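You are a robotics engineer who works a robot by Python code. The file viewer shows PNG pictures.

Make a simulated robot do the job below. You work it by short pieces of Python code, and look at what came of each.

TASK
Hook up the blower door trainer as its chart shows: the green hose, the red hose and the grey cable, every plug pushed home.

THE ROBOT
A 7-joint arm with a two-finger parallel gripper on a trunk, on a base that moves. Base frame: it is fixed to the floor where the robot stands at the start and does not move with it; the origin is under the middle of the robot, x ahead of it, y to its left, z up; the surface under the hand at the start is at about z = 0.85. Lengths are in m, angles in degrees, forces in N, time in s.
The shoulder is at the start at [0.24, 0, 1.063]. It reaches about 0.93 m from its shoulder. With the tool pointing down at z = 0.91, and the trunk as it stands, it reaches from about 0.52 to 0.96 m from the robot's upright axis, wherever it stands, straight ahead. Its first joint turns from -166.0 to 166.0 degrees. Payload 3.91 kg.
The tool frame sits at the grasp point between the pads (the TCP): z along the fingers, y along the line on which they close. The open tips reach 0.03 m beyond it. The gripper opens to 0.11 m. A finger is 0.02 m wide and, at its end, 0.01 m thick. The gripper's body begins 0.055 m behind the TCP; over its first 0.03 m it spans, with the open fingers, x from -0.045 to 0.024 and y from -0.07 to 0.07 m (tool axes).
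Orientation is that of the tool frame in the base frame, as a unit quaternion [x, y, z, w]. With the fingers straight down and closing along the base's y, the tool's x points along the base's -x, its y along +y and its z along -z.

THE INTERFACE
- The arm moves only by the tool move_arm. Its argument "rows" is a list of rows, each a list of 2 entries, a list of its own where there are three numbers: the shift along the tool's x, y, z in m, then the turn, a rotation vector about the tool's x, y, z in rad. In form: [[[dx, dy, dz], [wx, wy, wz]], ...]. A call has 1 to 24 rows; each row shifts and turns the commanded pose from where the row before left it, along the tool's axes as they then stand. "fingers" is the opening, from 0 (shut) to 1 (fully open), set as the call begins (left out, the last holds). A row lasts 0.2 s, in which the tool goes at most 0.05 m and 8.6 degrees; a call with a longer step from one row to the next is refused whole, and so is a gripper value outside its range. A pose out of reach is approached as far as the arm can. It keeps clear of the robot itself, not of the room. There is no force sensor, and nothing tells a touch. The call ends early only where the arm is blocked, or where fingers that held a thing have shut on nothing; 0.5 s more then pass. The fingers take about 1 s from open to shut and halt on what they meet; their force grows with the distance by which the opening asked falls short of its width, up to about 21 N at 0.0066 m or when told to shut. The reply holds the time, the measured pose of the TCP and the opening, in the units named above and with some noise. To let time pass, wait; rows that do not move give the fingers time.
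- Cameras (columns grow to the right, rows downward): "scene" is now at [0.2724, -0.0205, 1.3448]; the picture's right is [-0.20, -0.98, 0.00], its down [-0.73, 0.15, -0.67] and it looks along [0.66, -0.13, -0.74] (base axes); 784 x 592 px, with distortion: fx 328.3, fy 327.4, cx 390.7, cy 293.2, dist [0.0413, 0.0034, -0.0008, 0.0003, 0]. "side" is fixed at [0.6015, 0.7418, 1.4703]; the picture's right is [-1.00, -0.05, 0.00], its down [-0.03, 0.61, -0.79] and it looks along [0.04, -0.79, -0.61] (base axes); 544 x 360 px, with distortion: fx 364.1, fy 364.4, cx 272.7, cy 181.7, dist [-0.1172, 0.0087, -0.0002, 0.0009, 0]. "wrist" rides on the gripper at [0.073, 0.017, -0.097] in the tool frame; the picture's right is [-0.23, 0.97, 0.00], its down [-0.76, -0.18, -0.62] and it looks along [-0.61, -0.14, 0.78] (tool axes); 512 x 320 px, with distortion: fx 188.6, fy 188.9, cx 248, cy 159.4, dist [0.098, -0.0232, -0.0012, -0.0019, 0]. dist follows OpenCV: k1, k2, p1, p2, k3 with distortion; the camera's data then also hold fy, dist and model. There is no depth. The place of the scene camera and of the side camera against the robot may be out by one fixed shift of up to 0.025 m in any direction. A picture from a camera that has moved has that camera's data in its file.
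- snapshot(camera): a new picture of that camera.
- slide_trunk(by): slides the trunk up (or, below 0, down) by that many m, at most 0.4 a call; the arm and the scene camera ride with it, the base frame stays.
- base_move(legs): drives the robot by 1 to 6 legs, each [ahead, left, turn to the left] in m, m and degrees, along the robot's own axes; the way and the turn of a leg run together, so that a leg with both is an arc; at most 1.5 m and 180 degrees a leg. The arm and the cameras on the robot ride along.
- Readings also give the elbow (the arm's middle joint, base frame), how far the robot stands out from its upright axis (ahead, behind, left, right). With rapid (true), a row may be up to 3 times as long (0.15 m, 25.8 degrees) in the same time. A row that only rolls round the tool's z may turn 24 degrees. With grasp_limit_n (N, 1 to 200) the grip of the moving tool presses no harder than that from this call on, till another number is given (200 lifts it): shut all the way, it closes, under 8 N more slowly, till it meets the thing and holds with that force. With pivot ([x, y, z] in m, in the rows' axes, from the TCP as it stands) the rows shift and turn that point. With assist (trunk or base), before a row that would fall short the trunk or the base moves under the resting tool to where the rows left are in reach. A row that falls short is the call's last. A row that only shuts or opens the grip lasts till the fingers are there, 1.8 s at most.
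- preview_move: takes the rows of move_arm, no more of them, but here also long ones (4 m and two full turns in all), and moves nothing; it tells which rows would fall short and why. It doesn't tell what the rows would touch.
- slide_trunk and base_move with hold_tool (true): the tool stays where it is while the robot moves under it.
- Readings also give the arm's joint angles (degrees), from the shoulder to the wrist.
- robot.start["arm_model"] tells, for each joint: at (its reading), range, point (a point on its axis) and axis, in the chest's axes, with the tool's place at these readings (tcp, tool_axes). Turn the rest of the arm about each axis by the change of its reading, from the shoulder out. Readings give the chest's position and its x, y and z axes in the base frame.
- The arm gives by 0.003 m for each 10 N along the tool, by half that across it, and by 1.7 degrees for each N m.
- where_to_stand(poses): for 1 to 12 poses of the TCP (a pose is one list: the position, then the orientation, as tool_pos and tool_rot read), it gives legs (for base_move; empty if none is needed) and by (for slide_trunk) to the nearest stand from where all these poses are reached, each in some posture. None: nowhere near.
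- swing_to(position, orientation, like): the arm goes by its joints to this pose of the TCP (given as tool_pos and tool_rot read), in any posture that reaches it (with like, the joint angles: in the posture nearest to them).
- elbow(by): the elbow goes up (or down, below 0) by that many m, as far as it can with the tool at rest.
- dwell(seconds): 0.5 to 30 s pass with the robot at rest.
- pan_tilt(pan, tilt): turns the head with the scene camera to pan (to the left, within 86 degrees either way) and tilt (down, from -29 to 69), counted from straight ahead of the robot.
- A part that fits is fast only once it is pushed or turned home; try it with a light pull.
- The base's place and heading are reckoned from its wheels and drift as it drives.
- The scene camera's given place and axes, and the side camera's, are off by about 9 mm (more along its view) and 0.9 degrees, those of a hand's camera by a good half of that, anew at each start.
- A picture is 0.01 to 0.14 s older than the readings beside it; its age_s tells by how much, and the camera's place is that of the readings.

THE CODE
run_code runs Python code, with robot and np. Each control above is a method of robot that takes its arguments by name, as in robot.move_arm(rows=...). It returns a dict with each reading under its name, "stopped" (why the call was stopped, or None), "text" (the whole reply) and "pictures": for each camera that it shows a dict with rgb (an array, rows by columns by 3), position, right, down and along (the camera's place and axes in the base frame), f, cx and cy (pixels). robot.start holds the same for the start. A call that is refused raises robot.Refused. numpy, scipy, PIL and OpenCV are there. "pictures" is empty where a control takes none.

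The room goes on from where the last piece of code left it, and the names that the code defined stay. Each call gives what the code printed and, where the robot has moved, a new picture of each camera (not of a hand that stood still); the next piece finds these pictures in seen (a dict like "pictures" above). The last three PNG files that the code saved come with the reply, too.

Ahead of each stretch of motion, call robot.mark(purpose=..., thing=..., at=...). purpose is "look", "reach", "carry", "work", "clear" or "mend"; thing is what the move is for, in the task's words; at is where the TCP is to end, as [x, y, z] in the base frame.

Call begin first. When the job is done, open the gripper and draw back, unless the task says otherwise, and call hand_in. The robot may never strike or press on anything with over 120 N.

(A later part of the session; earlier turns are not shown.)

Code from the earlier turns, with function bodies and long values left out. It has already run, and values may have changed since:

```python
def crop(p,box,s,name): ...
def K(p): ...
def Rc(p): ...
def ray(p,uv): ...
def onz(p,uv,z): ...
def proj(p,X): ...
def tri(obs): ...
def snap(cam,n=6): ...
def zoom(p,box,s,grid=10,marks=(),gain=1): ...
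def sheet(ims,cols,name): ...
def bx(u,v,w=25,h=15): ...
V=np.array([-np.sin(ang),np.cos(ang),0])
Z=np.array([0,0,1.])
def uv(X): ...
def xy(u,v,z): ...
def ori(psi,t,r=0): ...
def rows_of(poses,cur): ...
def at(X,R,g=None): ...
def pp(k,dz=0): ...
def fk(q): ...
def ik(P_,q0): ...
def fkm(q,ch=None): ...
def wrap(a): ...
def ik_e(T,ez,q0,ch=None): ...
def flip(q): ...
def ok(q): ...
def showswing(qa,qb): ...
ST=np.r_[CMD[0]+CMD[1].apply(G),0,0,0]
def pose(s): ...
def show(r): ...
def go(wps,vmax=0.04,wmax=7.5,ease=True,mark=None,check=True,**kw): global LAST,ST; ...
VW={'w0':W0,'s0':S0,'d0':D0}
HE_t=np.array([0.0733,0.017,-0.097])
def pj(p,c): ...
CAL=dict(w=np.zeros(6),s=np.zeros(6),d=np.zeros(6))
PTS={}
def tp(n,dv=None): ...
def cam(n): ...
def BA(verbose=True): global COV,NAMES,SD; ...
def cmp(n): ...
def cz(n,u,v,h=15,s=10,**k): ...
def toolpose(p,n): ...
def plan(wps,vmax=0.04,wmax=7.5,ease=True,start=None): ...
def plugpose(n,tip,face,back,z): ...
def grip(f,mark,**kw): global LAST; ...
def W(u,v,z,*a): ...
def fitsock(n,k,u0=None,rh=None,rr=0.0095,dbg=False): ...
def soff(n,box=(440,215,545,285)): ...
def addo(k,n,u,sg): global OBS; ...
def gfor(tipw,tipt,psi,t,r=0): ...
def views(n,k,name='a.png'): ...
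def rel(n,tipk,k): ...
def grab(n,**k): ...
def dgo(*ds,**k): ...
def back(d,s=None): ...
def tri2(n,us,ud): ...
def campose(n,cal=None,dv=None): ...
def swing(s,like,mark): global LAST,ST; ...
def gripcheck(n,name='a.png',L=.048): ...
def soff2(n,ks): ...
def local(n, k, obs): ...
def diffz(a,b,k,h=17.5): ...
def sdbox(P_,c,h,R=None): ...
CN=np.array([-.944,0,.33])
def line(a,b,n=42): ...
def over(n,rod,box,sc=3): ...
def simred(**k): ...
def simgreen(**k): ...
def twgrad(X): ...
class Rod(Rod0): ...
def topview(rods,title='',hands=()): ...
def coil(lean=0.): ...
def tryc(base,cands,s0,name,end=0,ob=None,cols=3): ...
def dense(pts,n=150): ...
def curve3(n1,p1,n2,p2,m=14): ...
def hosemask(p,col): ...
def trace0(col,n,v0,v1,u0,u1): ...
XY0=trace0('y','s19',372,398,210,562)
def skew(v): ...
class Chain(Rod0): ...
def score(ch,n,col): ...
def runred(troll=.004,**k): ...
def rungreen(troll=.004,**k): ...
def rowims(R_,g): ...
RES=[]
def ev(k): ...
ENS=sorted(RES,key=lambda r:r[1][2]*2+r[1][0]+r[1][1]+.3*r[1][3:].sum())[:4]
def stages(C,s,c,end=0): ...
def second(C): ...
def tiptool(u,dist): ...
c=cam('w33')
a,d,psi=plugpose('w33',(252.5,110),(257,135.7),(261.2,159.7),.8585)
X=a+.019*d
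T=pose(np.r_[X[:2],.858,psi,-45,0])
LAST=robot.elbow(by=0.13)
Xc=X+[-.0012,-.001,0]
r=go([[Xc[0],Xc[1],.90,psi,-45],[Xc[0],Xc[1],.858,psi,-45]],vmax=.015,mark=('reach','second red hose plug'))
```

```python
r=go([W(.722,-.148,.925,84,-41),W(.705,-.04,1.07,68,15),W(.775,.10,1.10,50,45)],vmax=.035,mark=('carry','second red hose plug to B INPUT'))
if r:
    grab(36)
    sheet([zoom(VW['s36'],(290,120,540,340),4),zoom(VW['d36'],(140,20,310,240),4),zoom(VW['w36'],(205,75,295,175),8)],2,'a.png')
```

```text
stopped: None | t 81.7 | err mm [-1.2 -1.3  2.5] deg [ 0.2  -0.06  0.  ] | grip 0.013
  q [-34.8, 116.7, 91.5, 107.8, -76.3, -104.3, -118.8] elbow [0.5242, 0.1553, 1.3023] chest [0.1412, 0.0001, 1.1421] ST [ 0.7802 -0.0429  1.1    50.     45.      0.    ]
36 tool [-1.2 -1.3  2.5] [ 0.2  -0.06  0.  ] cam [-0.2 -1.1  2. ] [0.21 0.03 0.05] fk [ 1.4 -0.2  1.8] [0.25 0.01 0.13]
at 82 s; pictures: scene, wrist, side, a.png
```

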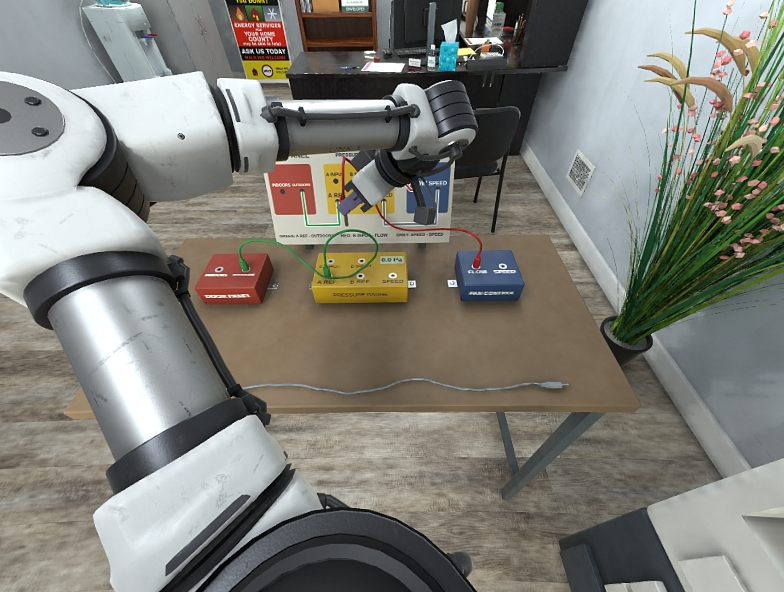

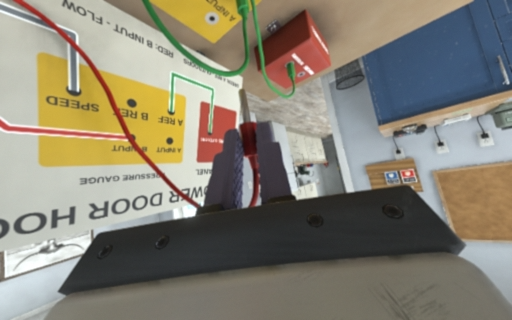

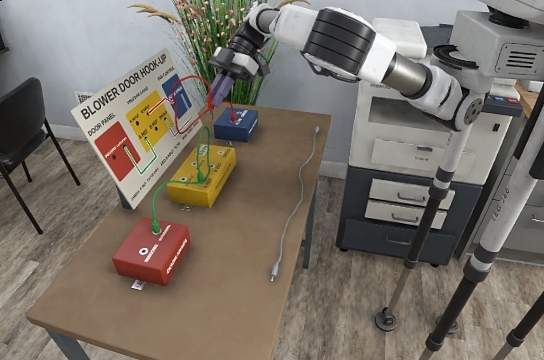

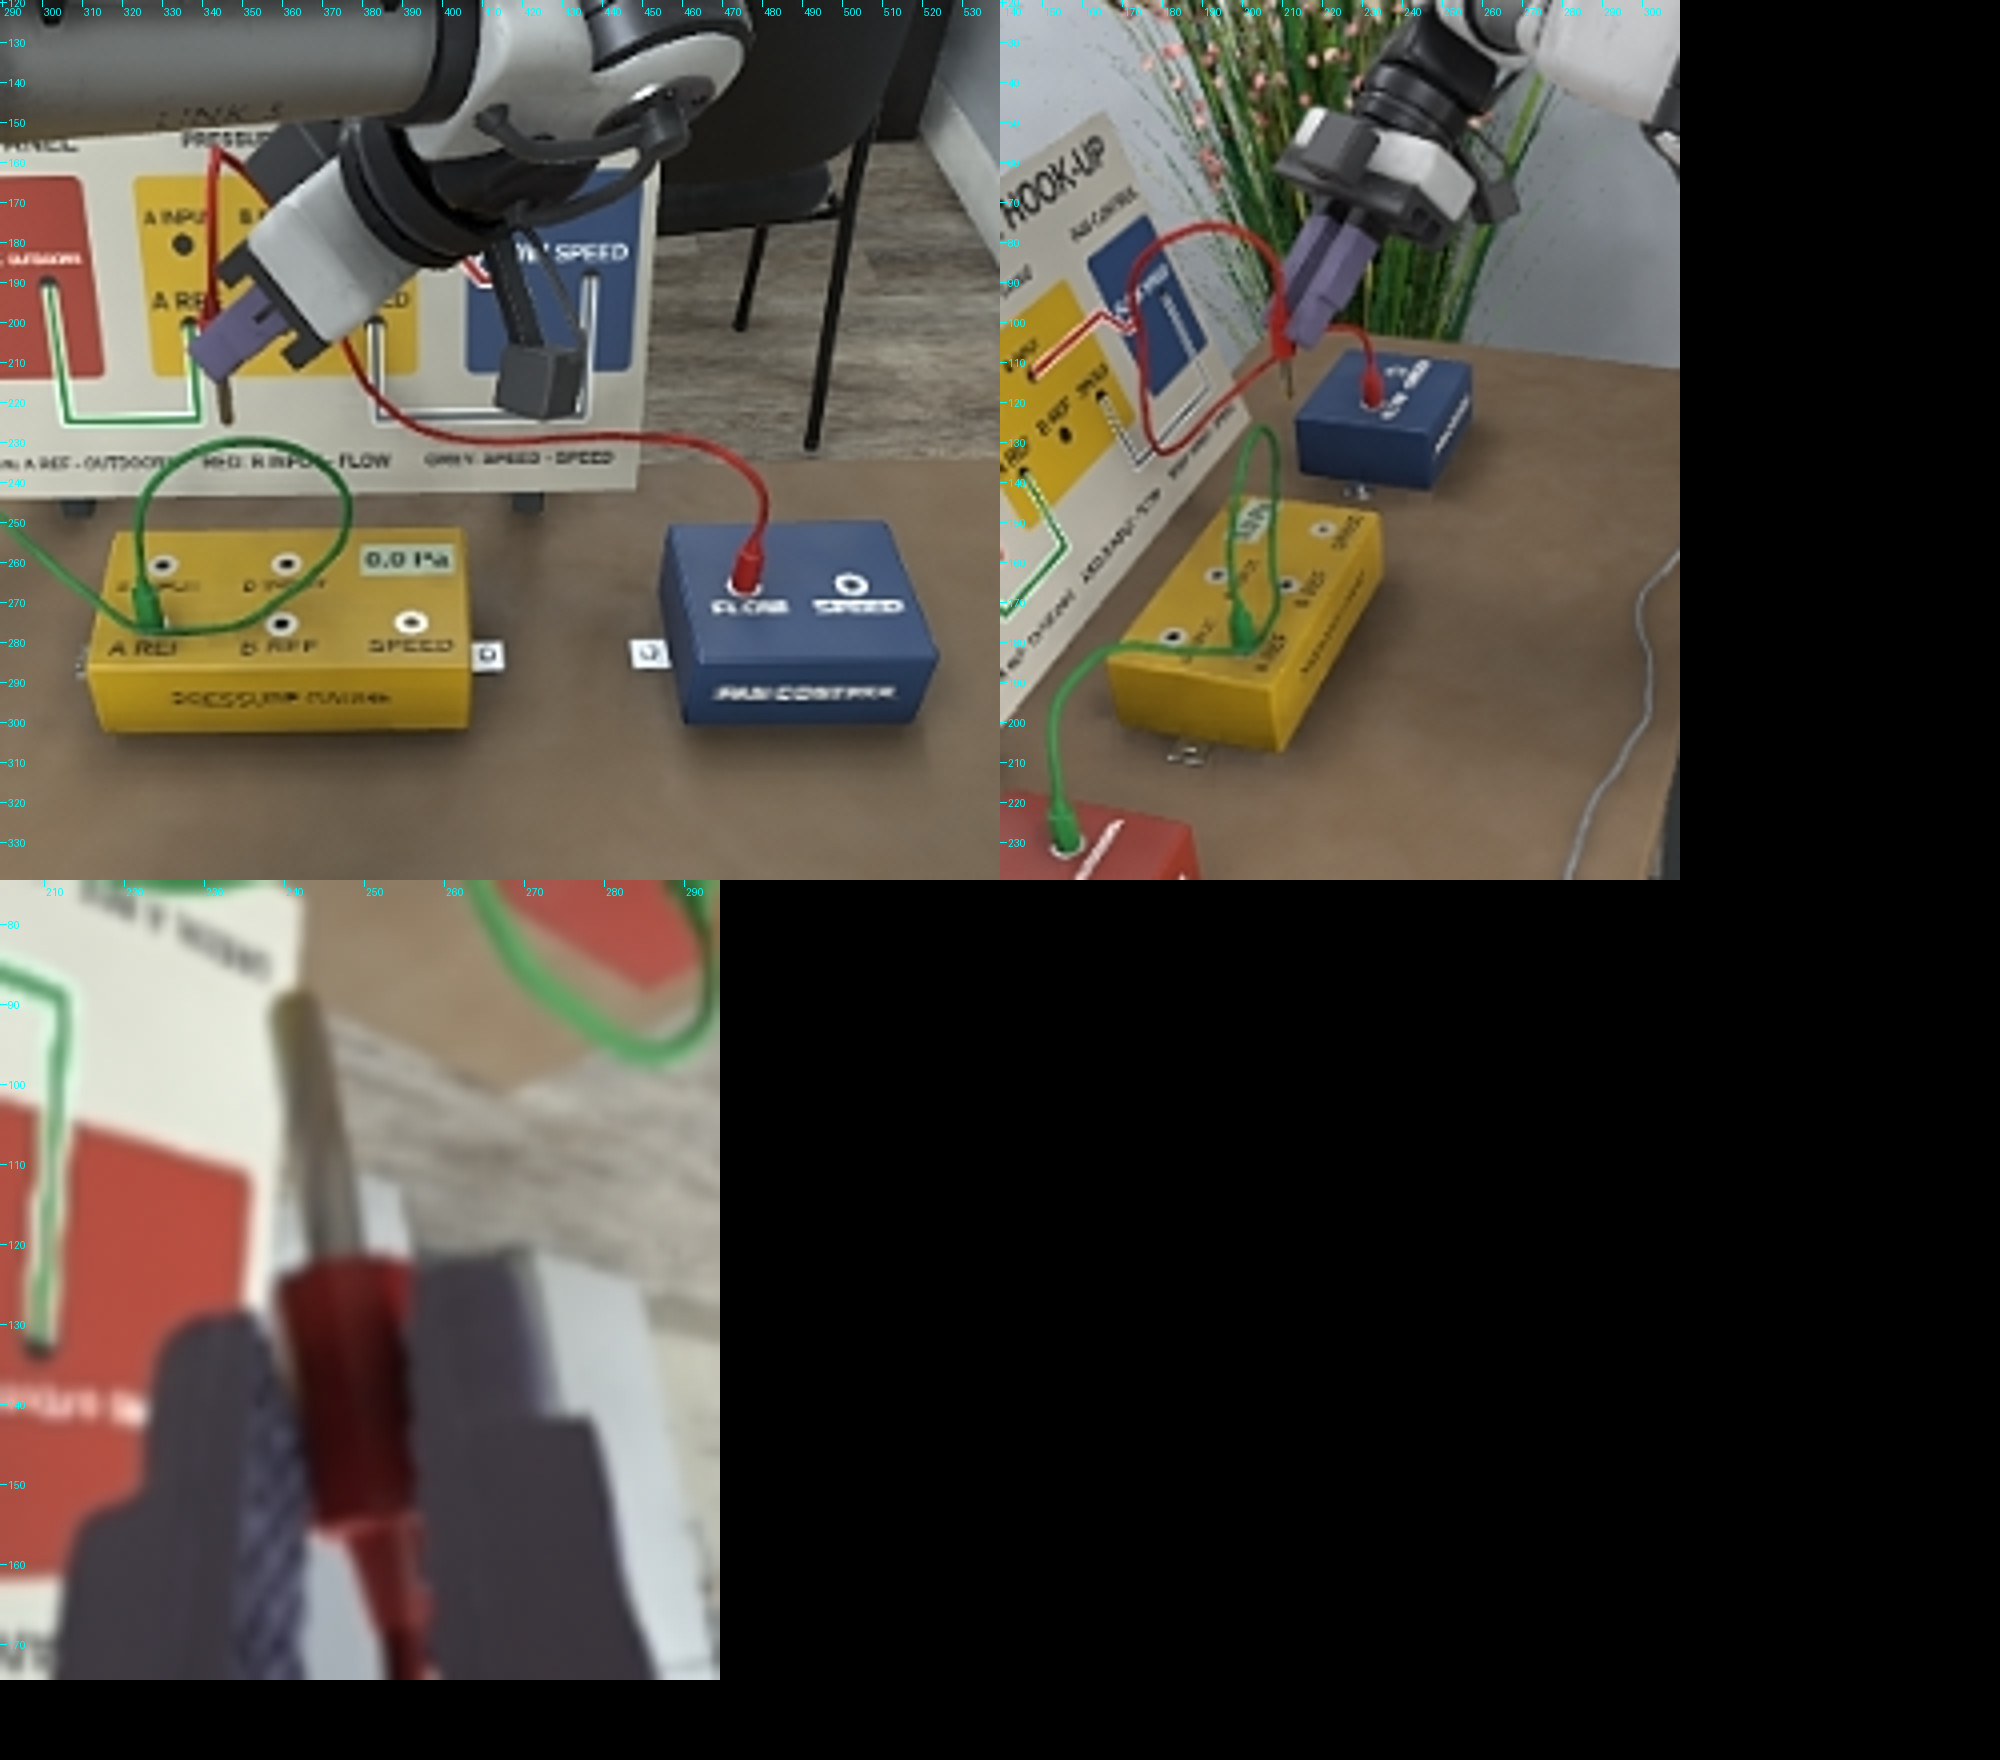

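```python
soff2('s36',['BIN','BREF','GSP'])
cb=uv(tri2(36,(276,244),(134,209))[0]);ct=uv(tri2(35,(255.5,123.5),(71,110))[0]);cr=uv(tri2(36,(448.5,241.5),(202.5,124.5))[0]);print(cb,ct,cr)
addo('@tip4','w36',(241,87.9),.3);addo('@tip4','s36',(346.4,225.8),.4);addo('@tip4','d36',(212.3,118.8),.6)
BA(False);print(PTS['@tip4'],np.linalg.norm(PTS['@tip4']-HE_t-CAL['w'][:3]))
TIP=tiptool((241,87.9),.167)
X=gfor(PTS['BIN']+0.009*Z,TIP,76,45)
T=pose(np.r_[X-.04*Z,76,45,0])
cl=min((uv(T[0]+T[1].apply(p_))-cb)@CN for p_ in ([.022,-.057,-.055],[.024,-.06,-.107]));print('chart clearance',cl);assert cl>.015
r=go([W(.843,.088,1.085,62,45),[X[0],X[1],X[2]+.05,75,45],[*X,76,45]],vmax=.025,mark=('carry','second red hose plug to B INPUT'))
if r: grab(37);views(37,'BIN');rel(37,TIP,'BIN')
```

```text
s36 off [[-0.02, 0.22], [0.01, 0.31], [-0.06, 0.13]]
[0.9092 0.2984 0.9089] [0.9988 0.2931 1.1509] [ 0.9064 -0.1208  0.909 ]
rms 0.45 big []
{'zs': (np.float64(0.9066), np.float64(0.3)), 'zp': (np.float64(0.8586), np.float64(0.6)), 'zy': (np.float64(0.8569), np.float64(0.6)), 'fw': (np.float64(0.0096), np.float64(0.2)), 'fz': (np.float64(0.029), np.float64(0.4)), 'fg': (np.float64(0.0006), np.float64(0.2))}
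[0.0276 0.0002 0.059 ] 0.16627412001685074
chart clearance 0.02678269027473171
stopped: None | t 84.2 | err mm [0.5 0.2 0.5] deg [ 0.17  0.07 -0.03] | grip 0.013
  q [-12.9, 102.6, 110.2, 75.4, -75.6, -106.2, -133.4] elbow [0.5913, 0.0475, 1.2109] chest [0.1408, 0.001, 1.1419] ST [ 0.8484 -0.0682  0.9631 76.     45.      0.    ]
37 tool [0.5 0.2 0.5] [ 0.17  0.07 -0.03] cam [-1.6 -0.3  0.1] [ 0.14  0.08 -0.21] fk [ 0.4  0.5 -0.5] [ 0.12  0.   -0.19]
tip-socket mm [-0.17  0.28  9.18] tip [0.0274 0.0001 0.0597]
at 84 s; pictures: scene, wrist, side, a.png
```

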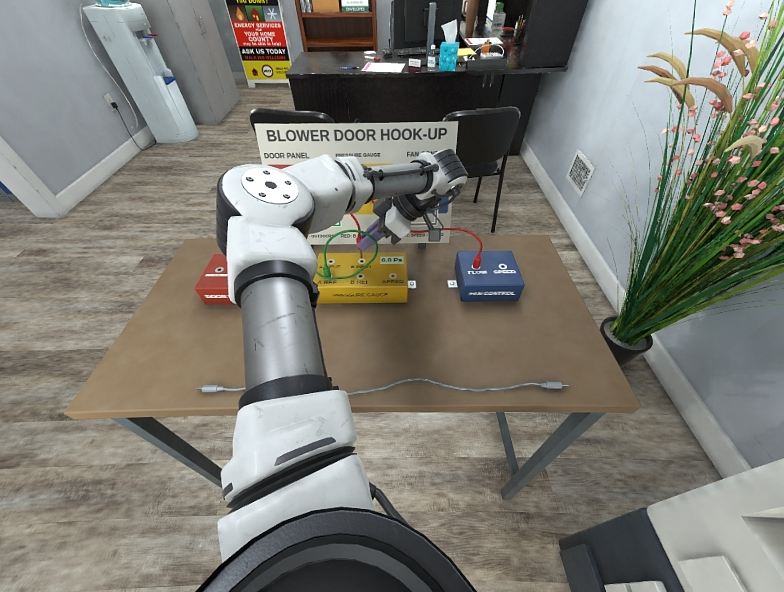

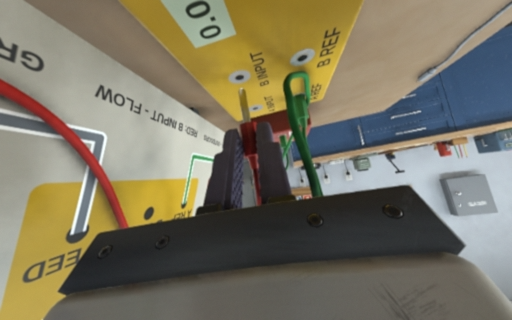

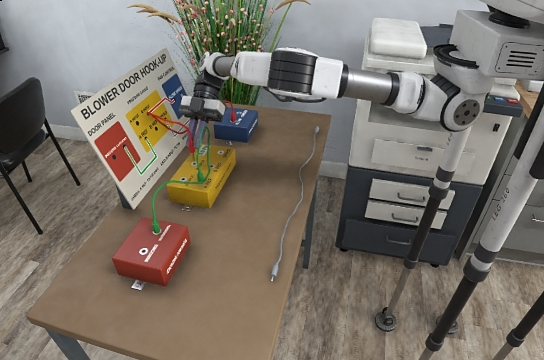

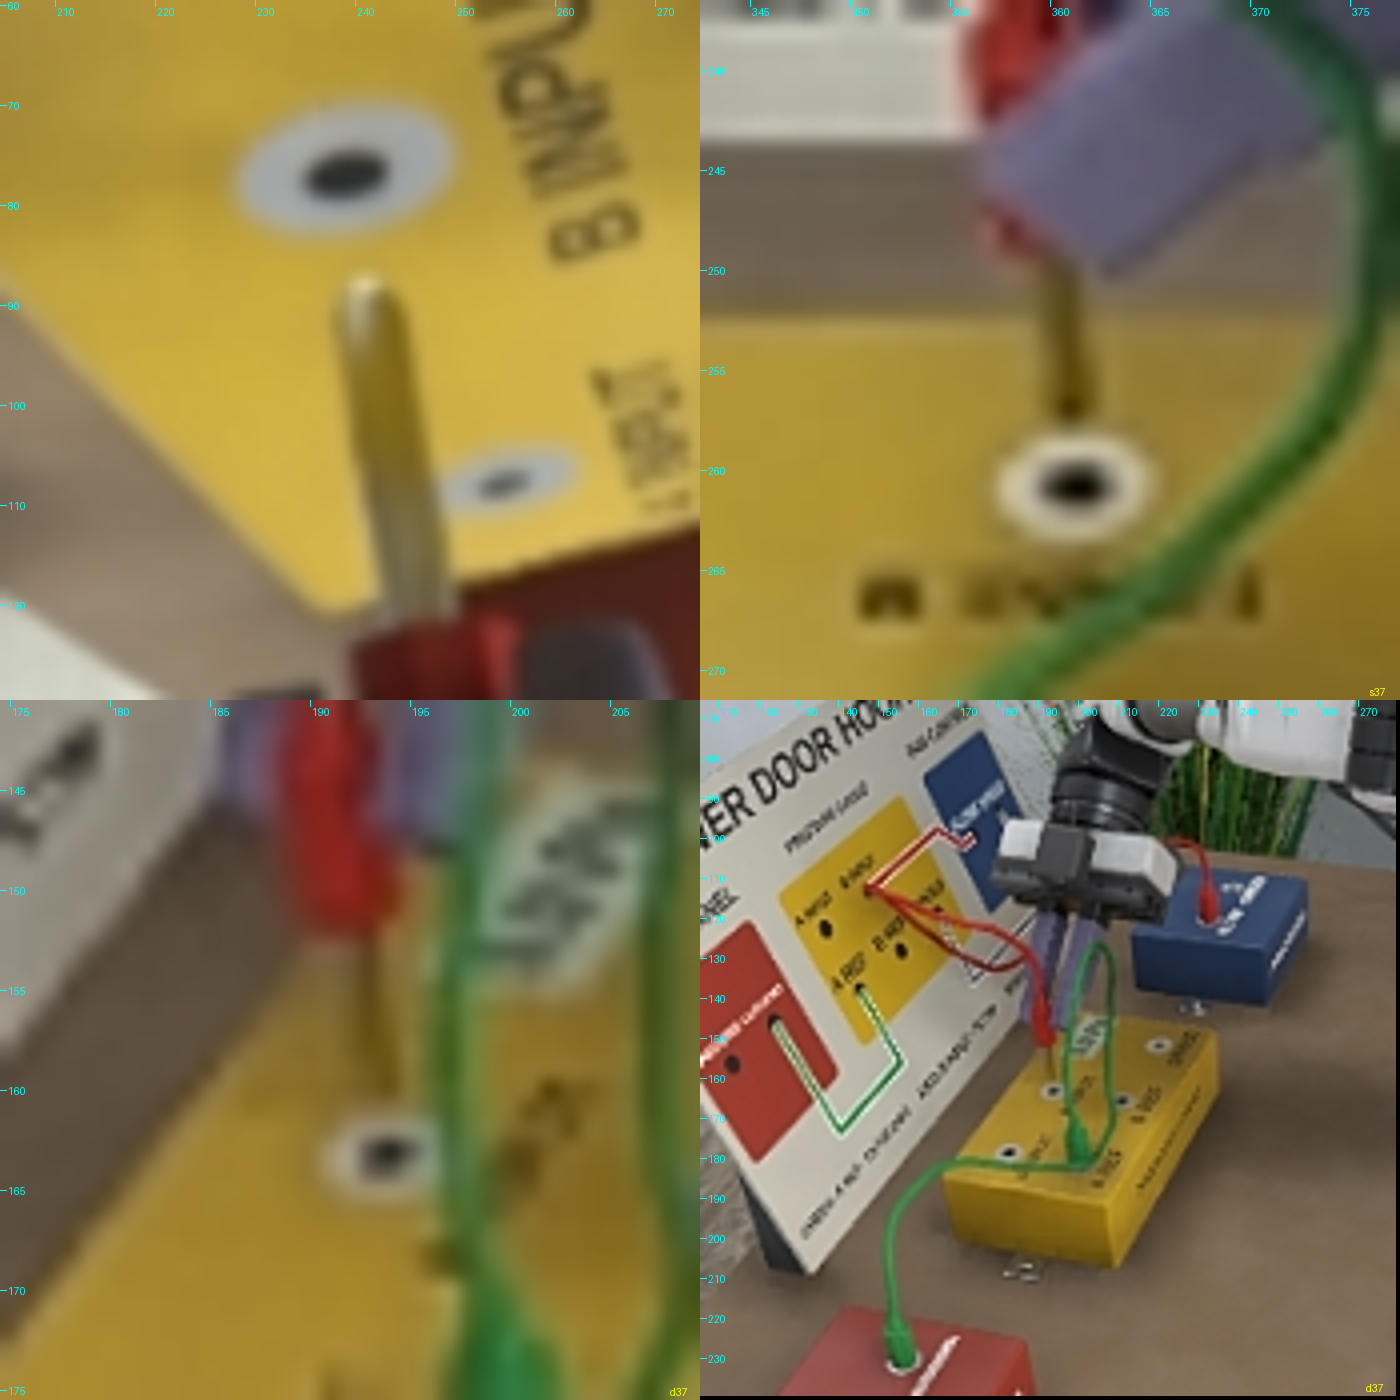

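```python
d=local(37,'BIN',dict(w=((241,87.7),fitsock('w37','BIN'),.3,.4),s=((361.0,257.6),fitsock('s37','BIN'),.2,.6),d=((193.4,160.5),(193.93,163.3),.3,.6)))
assert np.abs(d[:2]).max()<1.5
r=dgo([-d[0],-d[1],-4],[-d[0],-d[1],-(d[2]+29.5+7.5)],vmax=.005,mark=('work','red hose plug into B INPUT'))
if r: grab(38);rel(38,TIP,'BIN');sheet([zoom(VW['w%d'%i],(220,100,275,175),12) for i in (37,38)],2,'b.png')
```

```text
local [ 0.08 -0.06  9.11] sd [0.28 0.41 0.39] res [-0.1  0.1  0.1 -0.4 -0.3 -0. ]
stopped: None | t 86.6 | err mm [-0.5 -0.6  6.2] deg [ 0.67 -0.11  0.27] | grip 0.013
  q [-11.6, 99.1, 112.7, 73.7, -73.9, -104.3, -135.2] elbow [0.5943, 0.0397, 1.1886] chest [0.1397, 0.0008, 1.1426] ST [ 0.8484 -0.0682  0.917  76.     45.      0.    ]
38 tool [-0.5 -0.6  6.2] [ 0.67 -0.11  0.27] cam [ 0.4 -1.5  5.6] [0.56 0.06 0.21] fk [0.3 0.5 5.1] [0.66 0.05 0.33]
tip-socket mm [ -0.28   0.36 -30.8 ] tip [0.0274 0.0001 0.0597]
at 87 s; pictures: scene, wrist, side, b.png
```

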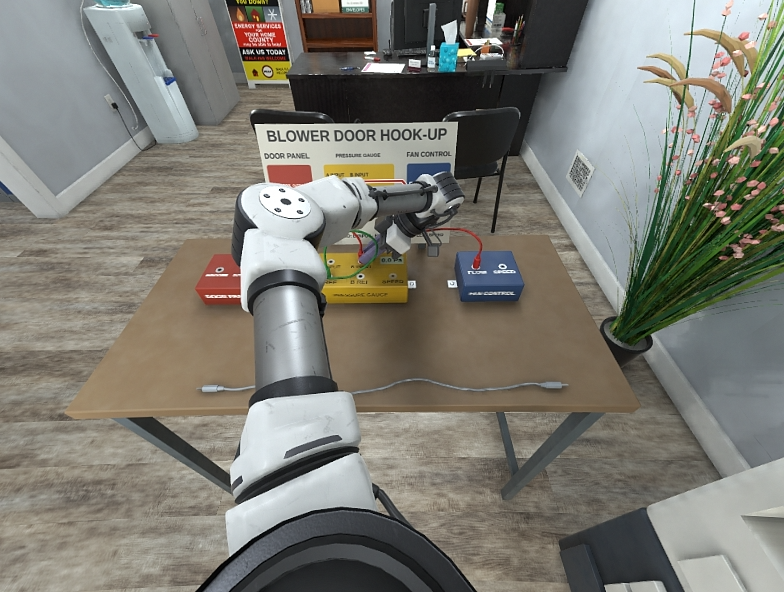

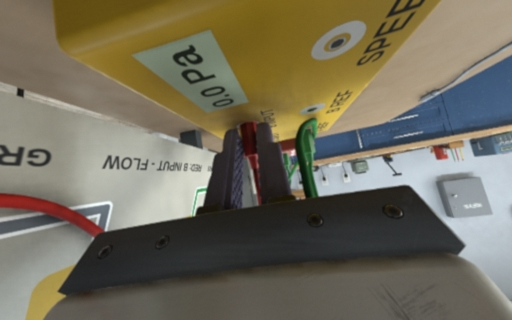

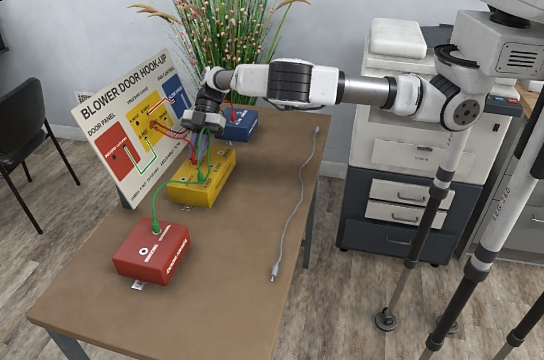

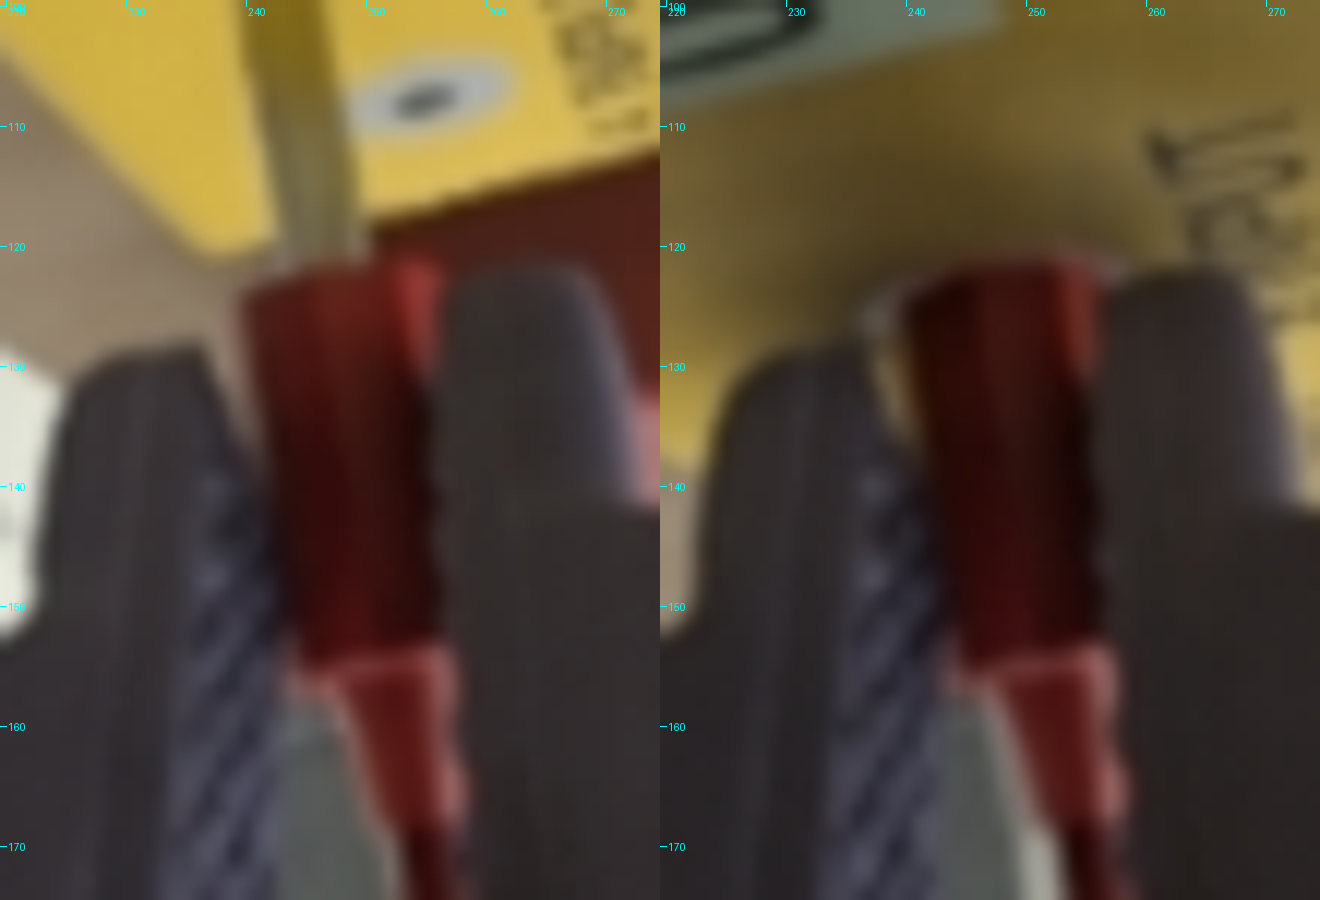

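```python
r=dgo([0,0,7.4],vmax=.004,mark=('work','light pull on red plug in B INPUT'))
if r: grab(39);rel(39,TIP,'BIN');sheet([zoom(VW['w%d'%i],(220,100,275,175),12,gain=1.6) for i in (38,39)],2,'b.png')
ch=np.array(LAST['chest position']);XY=PTS['yR_face']+.019*V;print(XY,uv(PTS['yR_face']),uv(PTS['yR_tip']))
for dp in (0,-5,-8):
  for h in (0,.07):
    print(dp,h,*[ik_e(pose(np.r_[XY+h*Z,79.5+dp,-45,0]),ez,[-30,80,95,125,-95,-45,-165],ch)[0][3:].round() for ez in (1.0,1.06,1.12,1.18)])
```

```text
stopped: None | t 87.2 | err mm [-0.4 -0.4 -1.1] deg [0.37 0.17 0.11] | grip 0.013
  q [-11.9, 99.2, 112.4, 74.1, -74.0, -104.3, -135.1] elbow [0.5962, 0.0403, 1.1854] chest [0.1401, 0.0007, 1.1423] ST [ 0.8484 -0.0682  0.9244 76.     45.      0.    ]
39 tool [-0.4 -0.4 -1.1] [0.37 0.17 0.11] cam [ 1.4 -1.  -1.1] [0.21 0.32 0.07] fk [-0.1  0.5 -1.4] [0.39 0.2  0.17]
tip-socket mm [ -0.18   0.18 -30.66] tip [0.0274 0.0001 0.0597]
[ 0.4979 -0.3599  0.8568] [ 0.5551 -0.2821  0.8568] [ 0.555  -0.2959  0.8568]
0 0 [ 129.  -70.  -51. -174.] [ 129.  -72.  -41. -179.] [129. -72. -31. 175.] [129. -70. -21. 167.]
0 0.07 [ 132.  -76.  -62. -177.] [ 132.  -79.  -52. -180.] [132. -81. -42. 178.] [132. -84. -31. 176.]
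-5 0 [ 127.  -77.  -52. -166.] [ 127.  -80.  -41. -169.] [ 127.  -83.  -31. -172.] [ 127.  -86.  -20. -174.]
-5 0.07 [ 130.  -81.  -62. -169.] [ 130.  -85.  -52. -171.] [ 130.  -89.  -42. -172.] [ 130.  -94.  -32. -171.]
-8 0 [ 126.  -80.  -53. -161.] [ 126.  -84.  -42. -163.] [ 126.  -89.  -32. -164.] [ 126.  -95.  -21. -163.]
-8 0.07 [ 129.  -84.  -63. -165.] [ 129.  -89.  -52. -166.] [ 129.  -94.  -42. -165.] [ 129. -100.  -32. -163.]
at 87 s; pictures: scene, wrist, side, b.png
```

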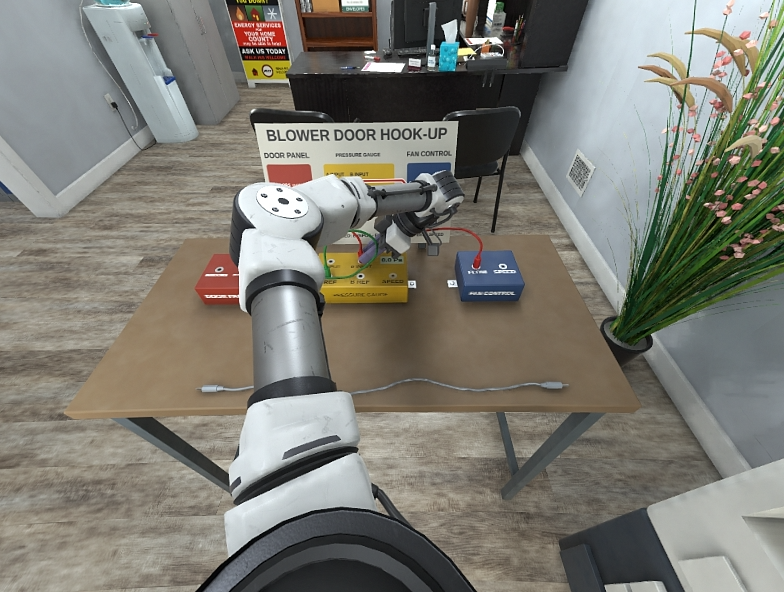

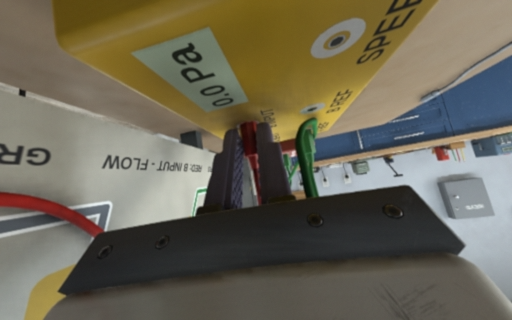

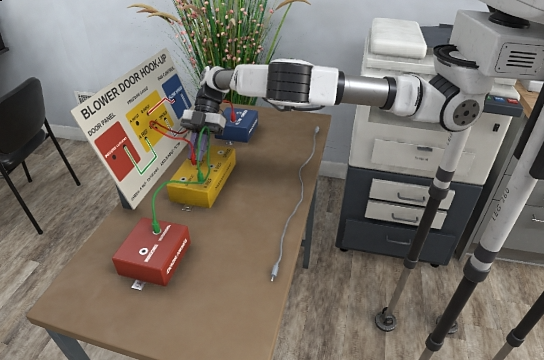

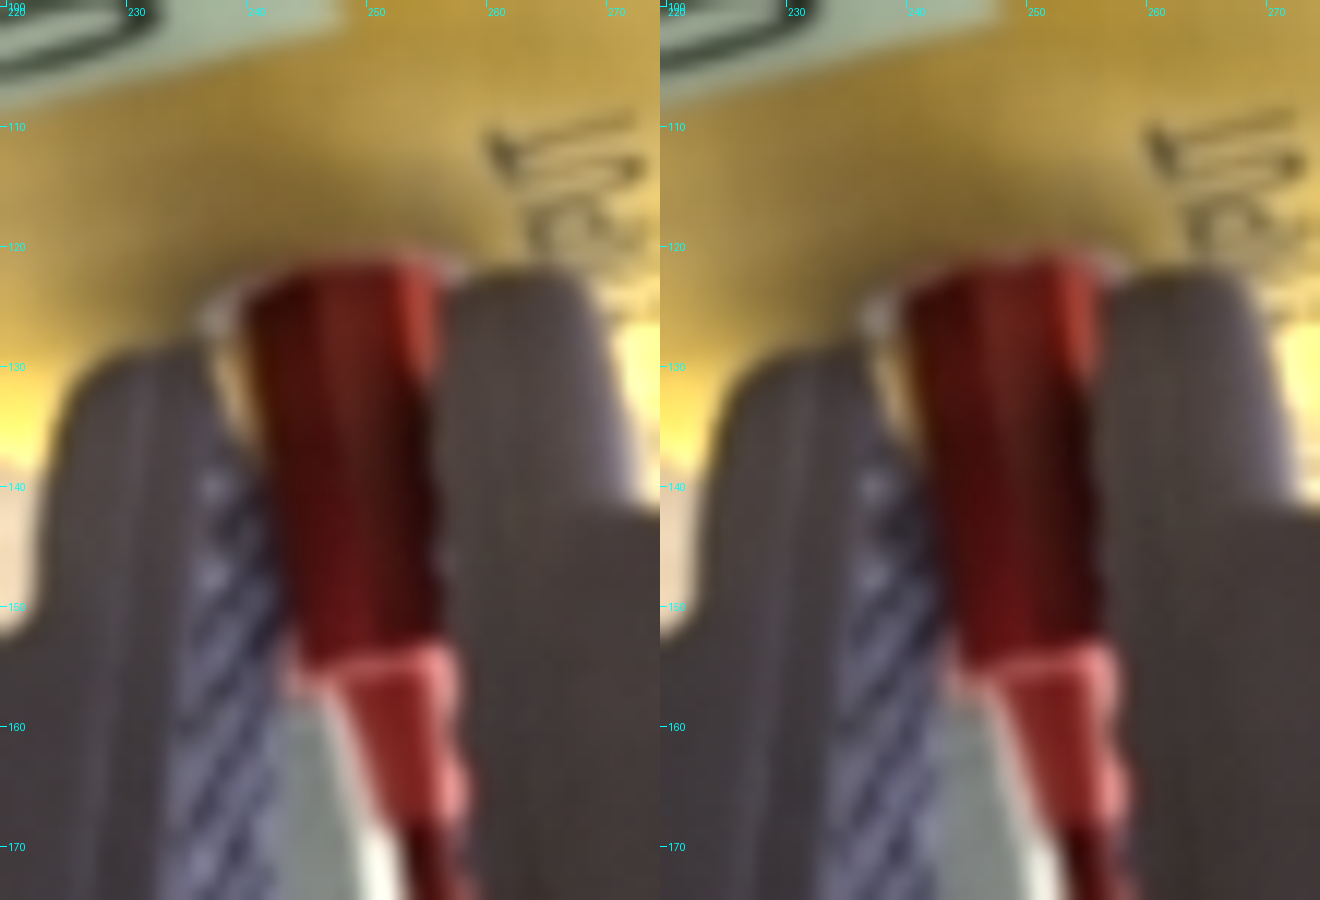

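```python
for dp,t_ in ((0,-45),(-2,-45),(0,-40),(0,-50)):
  for h in (0,.05):
    o=[]
    for ez in (.90,.93,.96,.99):
        q,c_=ik_e(pose(np.r_[XY+h*Z,79.5+dp,t_,0]),ez,[-30,60,85,125,-75,-55,-165],ch);pts=fkm(q,ch)[2];e=uv(pts[3]);w=uv(pts[5])
        seg=np.linspace(e,w,30);cl=np.hypot(np.maximum(.517-seg[:,0],0),seg[:,2]-.851).min();o.append((ez,q[6].round(),e[0].round(3),cl.round(3)))
    print(dp,t_,h,np.array(o).tolist())
ims=[]
for r_ in ENS[:2]+RES[:1]:
    k=dict(r_[2]);tr=k.pop('troll')
    s0=np.r_[XY,79.5,-45,0];C=Chain(XY0[::-1],s0,**k);C.troll=tr;C.obst=coil(.1)
    L,s=stages(C,s0,[[W(.56,-.262,.90,75,-42),W(.68,-.24,.98,45,10)],[W(.81,-.231,.985,20,45),W(.821,-.231,.925,20,45)]]);ims.append(topview(L,'R first'))
    s=second(C);print(uv(s[:3]),s[3]);L,s=stages(C,s,[[[*s[:2],.91,s[3],-42],W(.68,.08,.99,-60,10)],[W(.78,.018,.985,-15,45),W(.797,.018,.925,-10,45)]],1);ims.append(topview(L,'then L'))
    s0=np.r_[PTS['yL_face']-.019*V,-100.5,-45,0];C=Chain(XY0,s0,**k);C.troll=tr;C.obst=coil(.1)
    L,s=stages(C,s0,[[W(.565,.34,.90,-100,-42),W(.66,.12,.98,-70,10)],[W(.78,.018,.985,-20,45),W(.797,.018,.925,-15,45)]]);ims.append(topview(L,'L first'));s=second(C);print(uv(s[:3]),s[3])
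sheet([i.resize((480,608)) for i in ims],3,'e3.png')
```

```text
0 -45 0 [[0.9, -166.0, 0.442, 0.088], [0.93, -169.0, 0.461, 0.097], [0.96, -171.0, 0.477, 0.116], [0.99, -174.0, 0.491, 0.141]]
0 -45 0.05 [[0.9, -169.0, 0.457, 0.078], [0.93, -171.0, 0.472, 0.091], [0.96, -174.0, 0.486, 0.113], [0.99, -175.0, 0.497, 0.14]]
-2 -45 0 [[0.9, -163.0, 0.444, 0.087], [0.93, -166.0, 0.462, 0.096], [0.96, -168.0, 0.478, 0.116], [0.99, -170.0, 0.492, 0.141]]
-2 -45 0.05 [[0.9, -167.0, 0.458, 0.077], [0.93, -169.0, 0.473, 0.09], [0.96, -171.0, 0.487, 0.113], [0.99, -172.0, 0.498, 0.14]]
0 -40 0 [[0.9, -168.0, 0.455, 0.079], [0.93, -171.0, 0.473, 0.09], [0.96, -174.0, 0.489, 0.113], [0.99, -176.0, 0.503, 0.14]]
0 -40 0.05 [[0.9, -171.0, 0.469, 0.069], [0.93, -174.0, 0.485, 0.085], [0.96, -176.0, 0.498, 0.111], [0.99, -178.0, 0.509, 0.139]]
0 -50 0 [[0.9, -162.0, 0.429, 0.094], [0.93, -165.0, 0.448, 0.104], [0.96, -168.0, 0.465, 0.121], [0.99, -170.0, 0.48, 0.144]]
0 -50 0.05 [[0.9, -166.0, 0.444, 0.088], [0.93, -169.0, 0.459, 0.098], [0.96, -171.0, 0.473, 0.118], [0.99, -173.0, 0.485, 0.143]]
[0.5856 0.262  0.8552] -72.98748273677663
[ 0.5491 -0.3369  0.8553] 85.34745486232782
[0.5856 0.2729 0.8553] -74.36315220892781
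[ 0.5498 -0.2995  0.8553] 104.1669769658984
[0.5835 0.2608 0.8551] -76.36892625272671
[ 0.5549 -0.3125  0.8554] 90.40962640210624
at 87 s; pictures: e3.png
```

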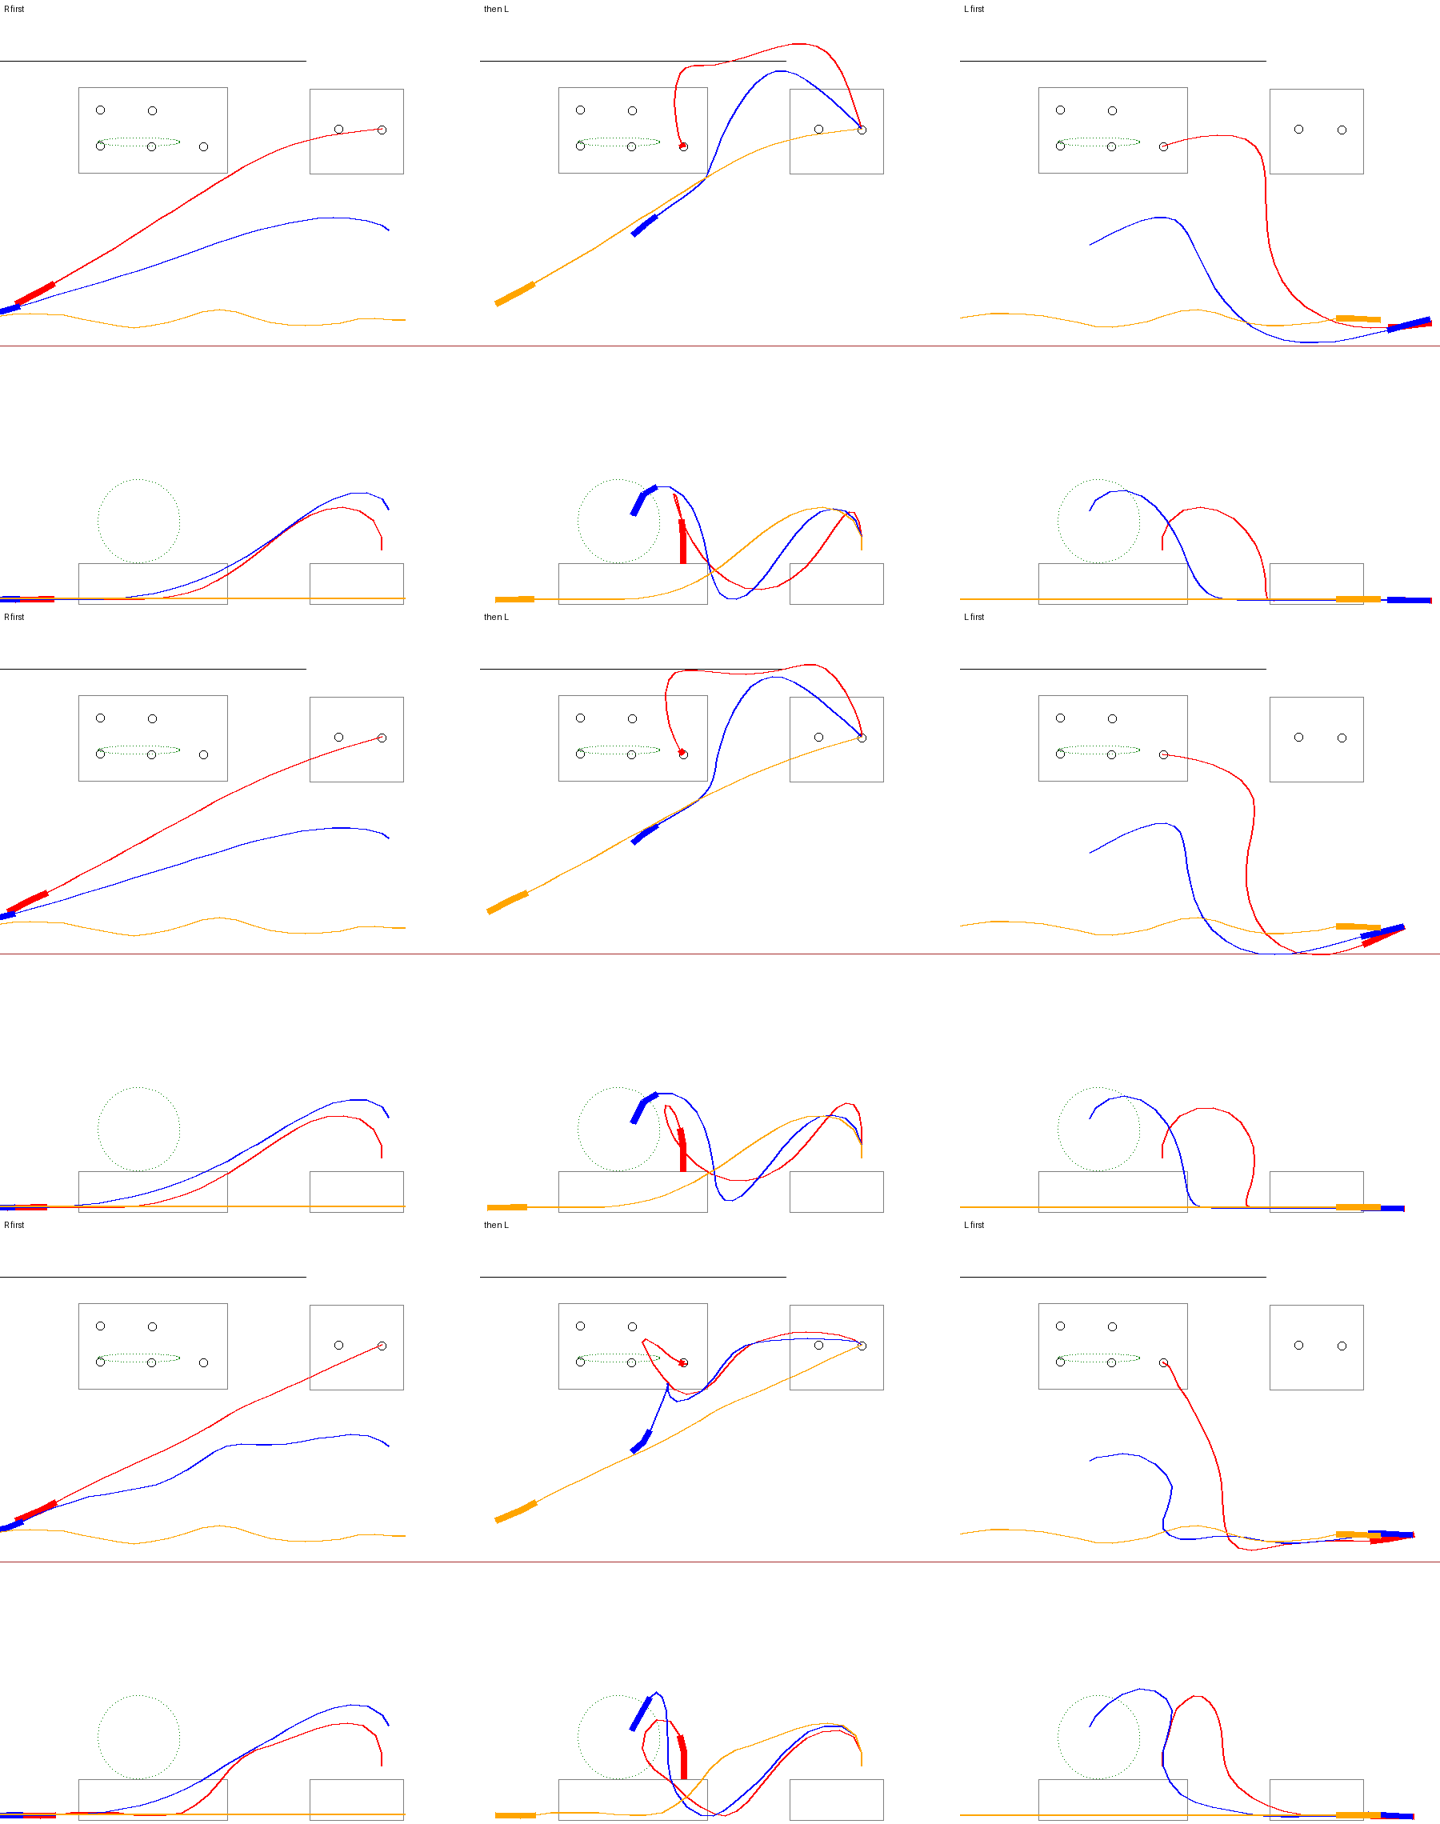

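```python
grip(0.24,('clear','red hose plug in B INPUT'))
r=go([[*back(.045)],W(.83,.01,1.02,70,40),W(.73,-.05,1.05,62,22)],vmax=.03,mark=('clear','red hose plug in B INPUT'))
if r:
    grab(40);ch=np.array(LAST['chest position'])
    sY=np.r_[XY+.07*Z,72,-46,0];qb,c_=ik_e(pose(sY),1.02,[-30,70,85,125,-80,-60,-165],ch);print(qb,c_);showswing(np.array(LAST['joint angles']),qb)
    print([uv(fkm(np.array(LAST['joint angles'])*(1-s)+qb*s,ch)[2][3]).round(3) for s in np.linspace(0,1,5)])
```

```text
stopped: None | t 88.1 | err mm [ 1.  -0.9 -0.4] deg [ 0.21 -0.28  0.18] | grip 0.0269
  q [-12.1, 99.3, 112.2, 74.3, -73.8, -104.1, -135.4] elbow [0.5947, 0.0442, 1.1882] chest [0.1403, 0.0006, 1.1426] ST [ 0.8484 -0.0682  0.9244 76.     45.      0.    ]
stopped: None | t 90.7 | err mm [ 0.  -2.8  0. ] deg [ 0.21  0.06 -0.  ] | grip 0.0269
  q [-20.0, 111.8, 90.7, 100.2, -97.4, -102.9, -140.1] elbow [0.5666, 0.0811, 1.2753] chest [0.1402, 0.0014, 1.1429] ST [ 0.7087 -0.1822  1.05   62.     22.      0.    ]
40 tool [ 0.  -2.8  0. ] [ 0.21  0.06 -0.  ] cam [ 0.5 -2.   0.3] [ 0.18  0.15 -0.03] fk [ 0.3 -1.1 -0.1] [ 0.22  0.   -0.06]
[ -31.6208   69.9764   89.3656  128.8001  -85.2421  -58.0282 -165.3795] True
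[ 0.7024 -0.1976  0.9923] [ 0.18  0.33 -0.93] 0.0
[ 0.6899 -0.2114  0.9506] [ 0.14  0.22 -0.96] 0.03
[ 0.6717 -0.2277  0.9147] [ 0.1   0.1  -0.99] 0.051
[ 0.6489 -0.2463  0.8858] [ 0.05 -0.02 -1.  ] 0.064
[ 0.6223 -0.2666  0.8648] [-0.01 -0.16 -0.99] 0.068
[ 0.5932 -0.2878  0.8524] [-0.06 -0.3  -0.95] 0.063
[ 0.5628 -0.3091  0.849 ] [-0.12 -0.43 -0.89] 0.05
[ 0.5323 -0.3294  0.8547] [-0.18 -0.56 -0.81] 0.029
[ 0.5027 -0.3475  0.8693] [-0.22 -0.68 -0.69] 0.0
[array([0.542, 0.184, 1.276]), array([0.55 , 0.21 , 1.213]), array([0.547, 0.23 , 1.148]), array([0.533, 0.242, 1.083]), array([0.511, 0.246, 1.02 ])]
at 91 s; pictures: scene, wrist, side
```

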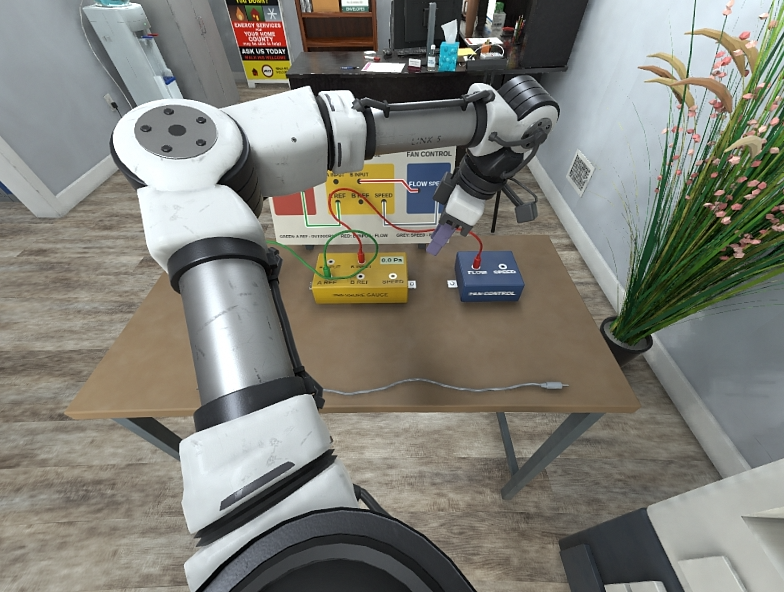

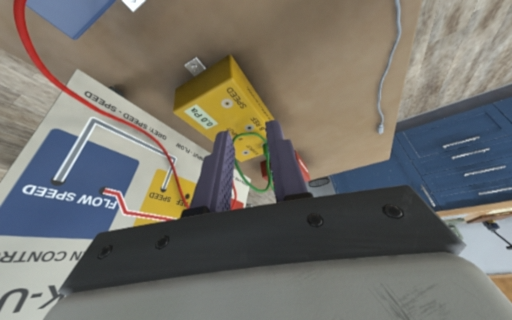

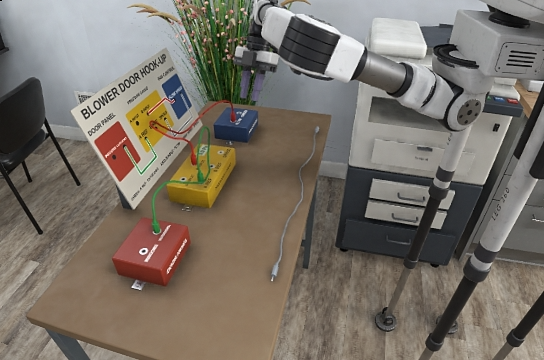

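```python
r=go([W(.60,-.21,.99,68,-25),[XY[0],XY[1],.91,73,-46]],vmax=.032,mark=('reach','grey cable plug'))
if r: grab(41);gripcheck(41,L=.033);zoom(VW['w41'],(230,110,290,180),12).save('b.png')
```

```text
stopped: None | t 93.4 | err mm [-0.9 -0.  -0.6] deg [ 0.13 -0.24  0.05] | grip 0.0269
  q [-32.3, 73.2, 93.9, 129.1, -84.1, -52.6, -166.4] elbow [0.5491, 0.1559, 1.0356] chest [0.1403, -0.0002, 1.1419] ST [  0.4979  -0.3599   0.91    73.     -46.       0.    ]
41 tool [-0.9 -0.  -0.6] [ 0.13 -0.24  0.05] cam [-2.5 -0.6  0.4] [ 0.12 -0.21 -0.15] fk [-1.2 -0.4 -0.9] [ 0.08 -0.2  -0.18]
at 93 s; pictures: scene, wrist, side, a.png, b.png
```

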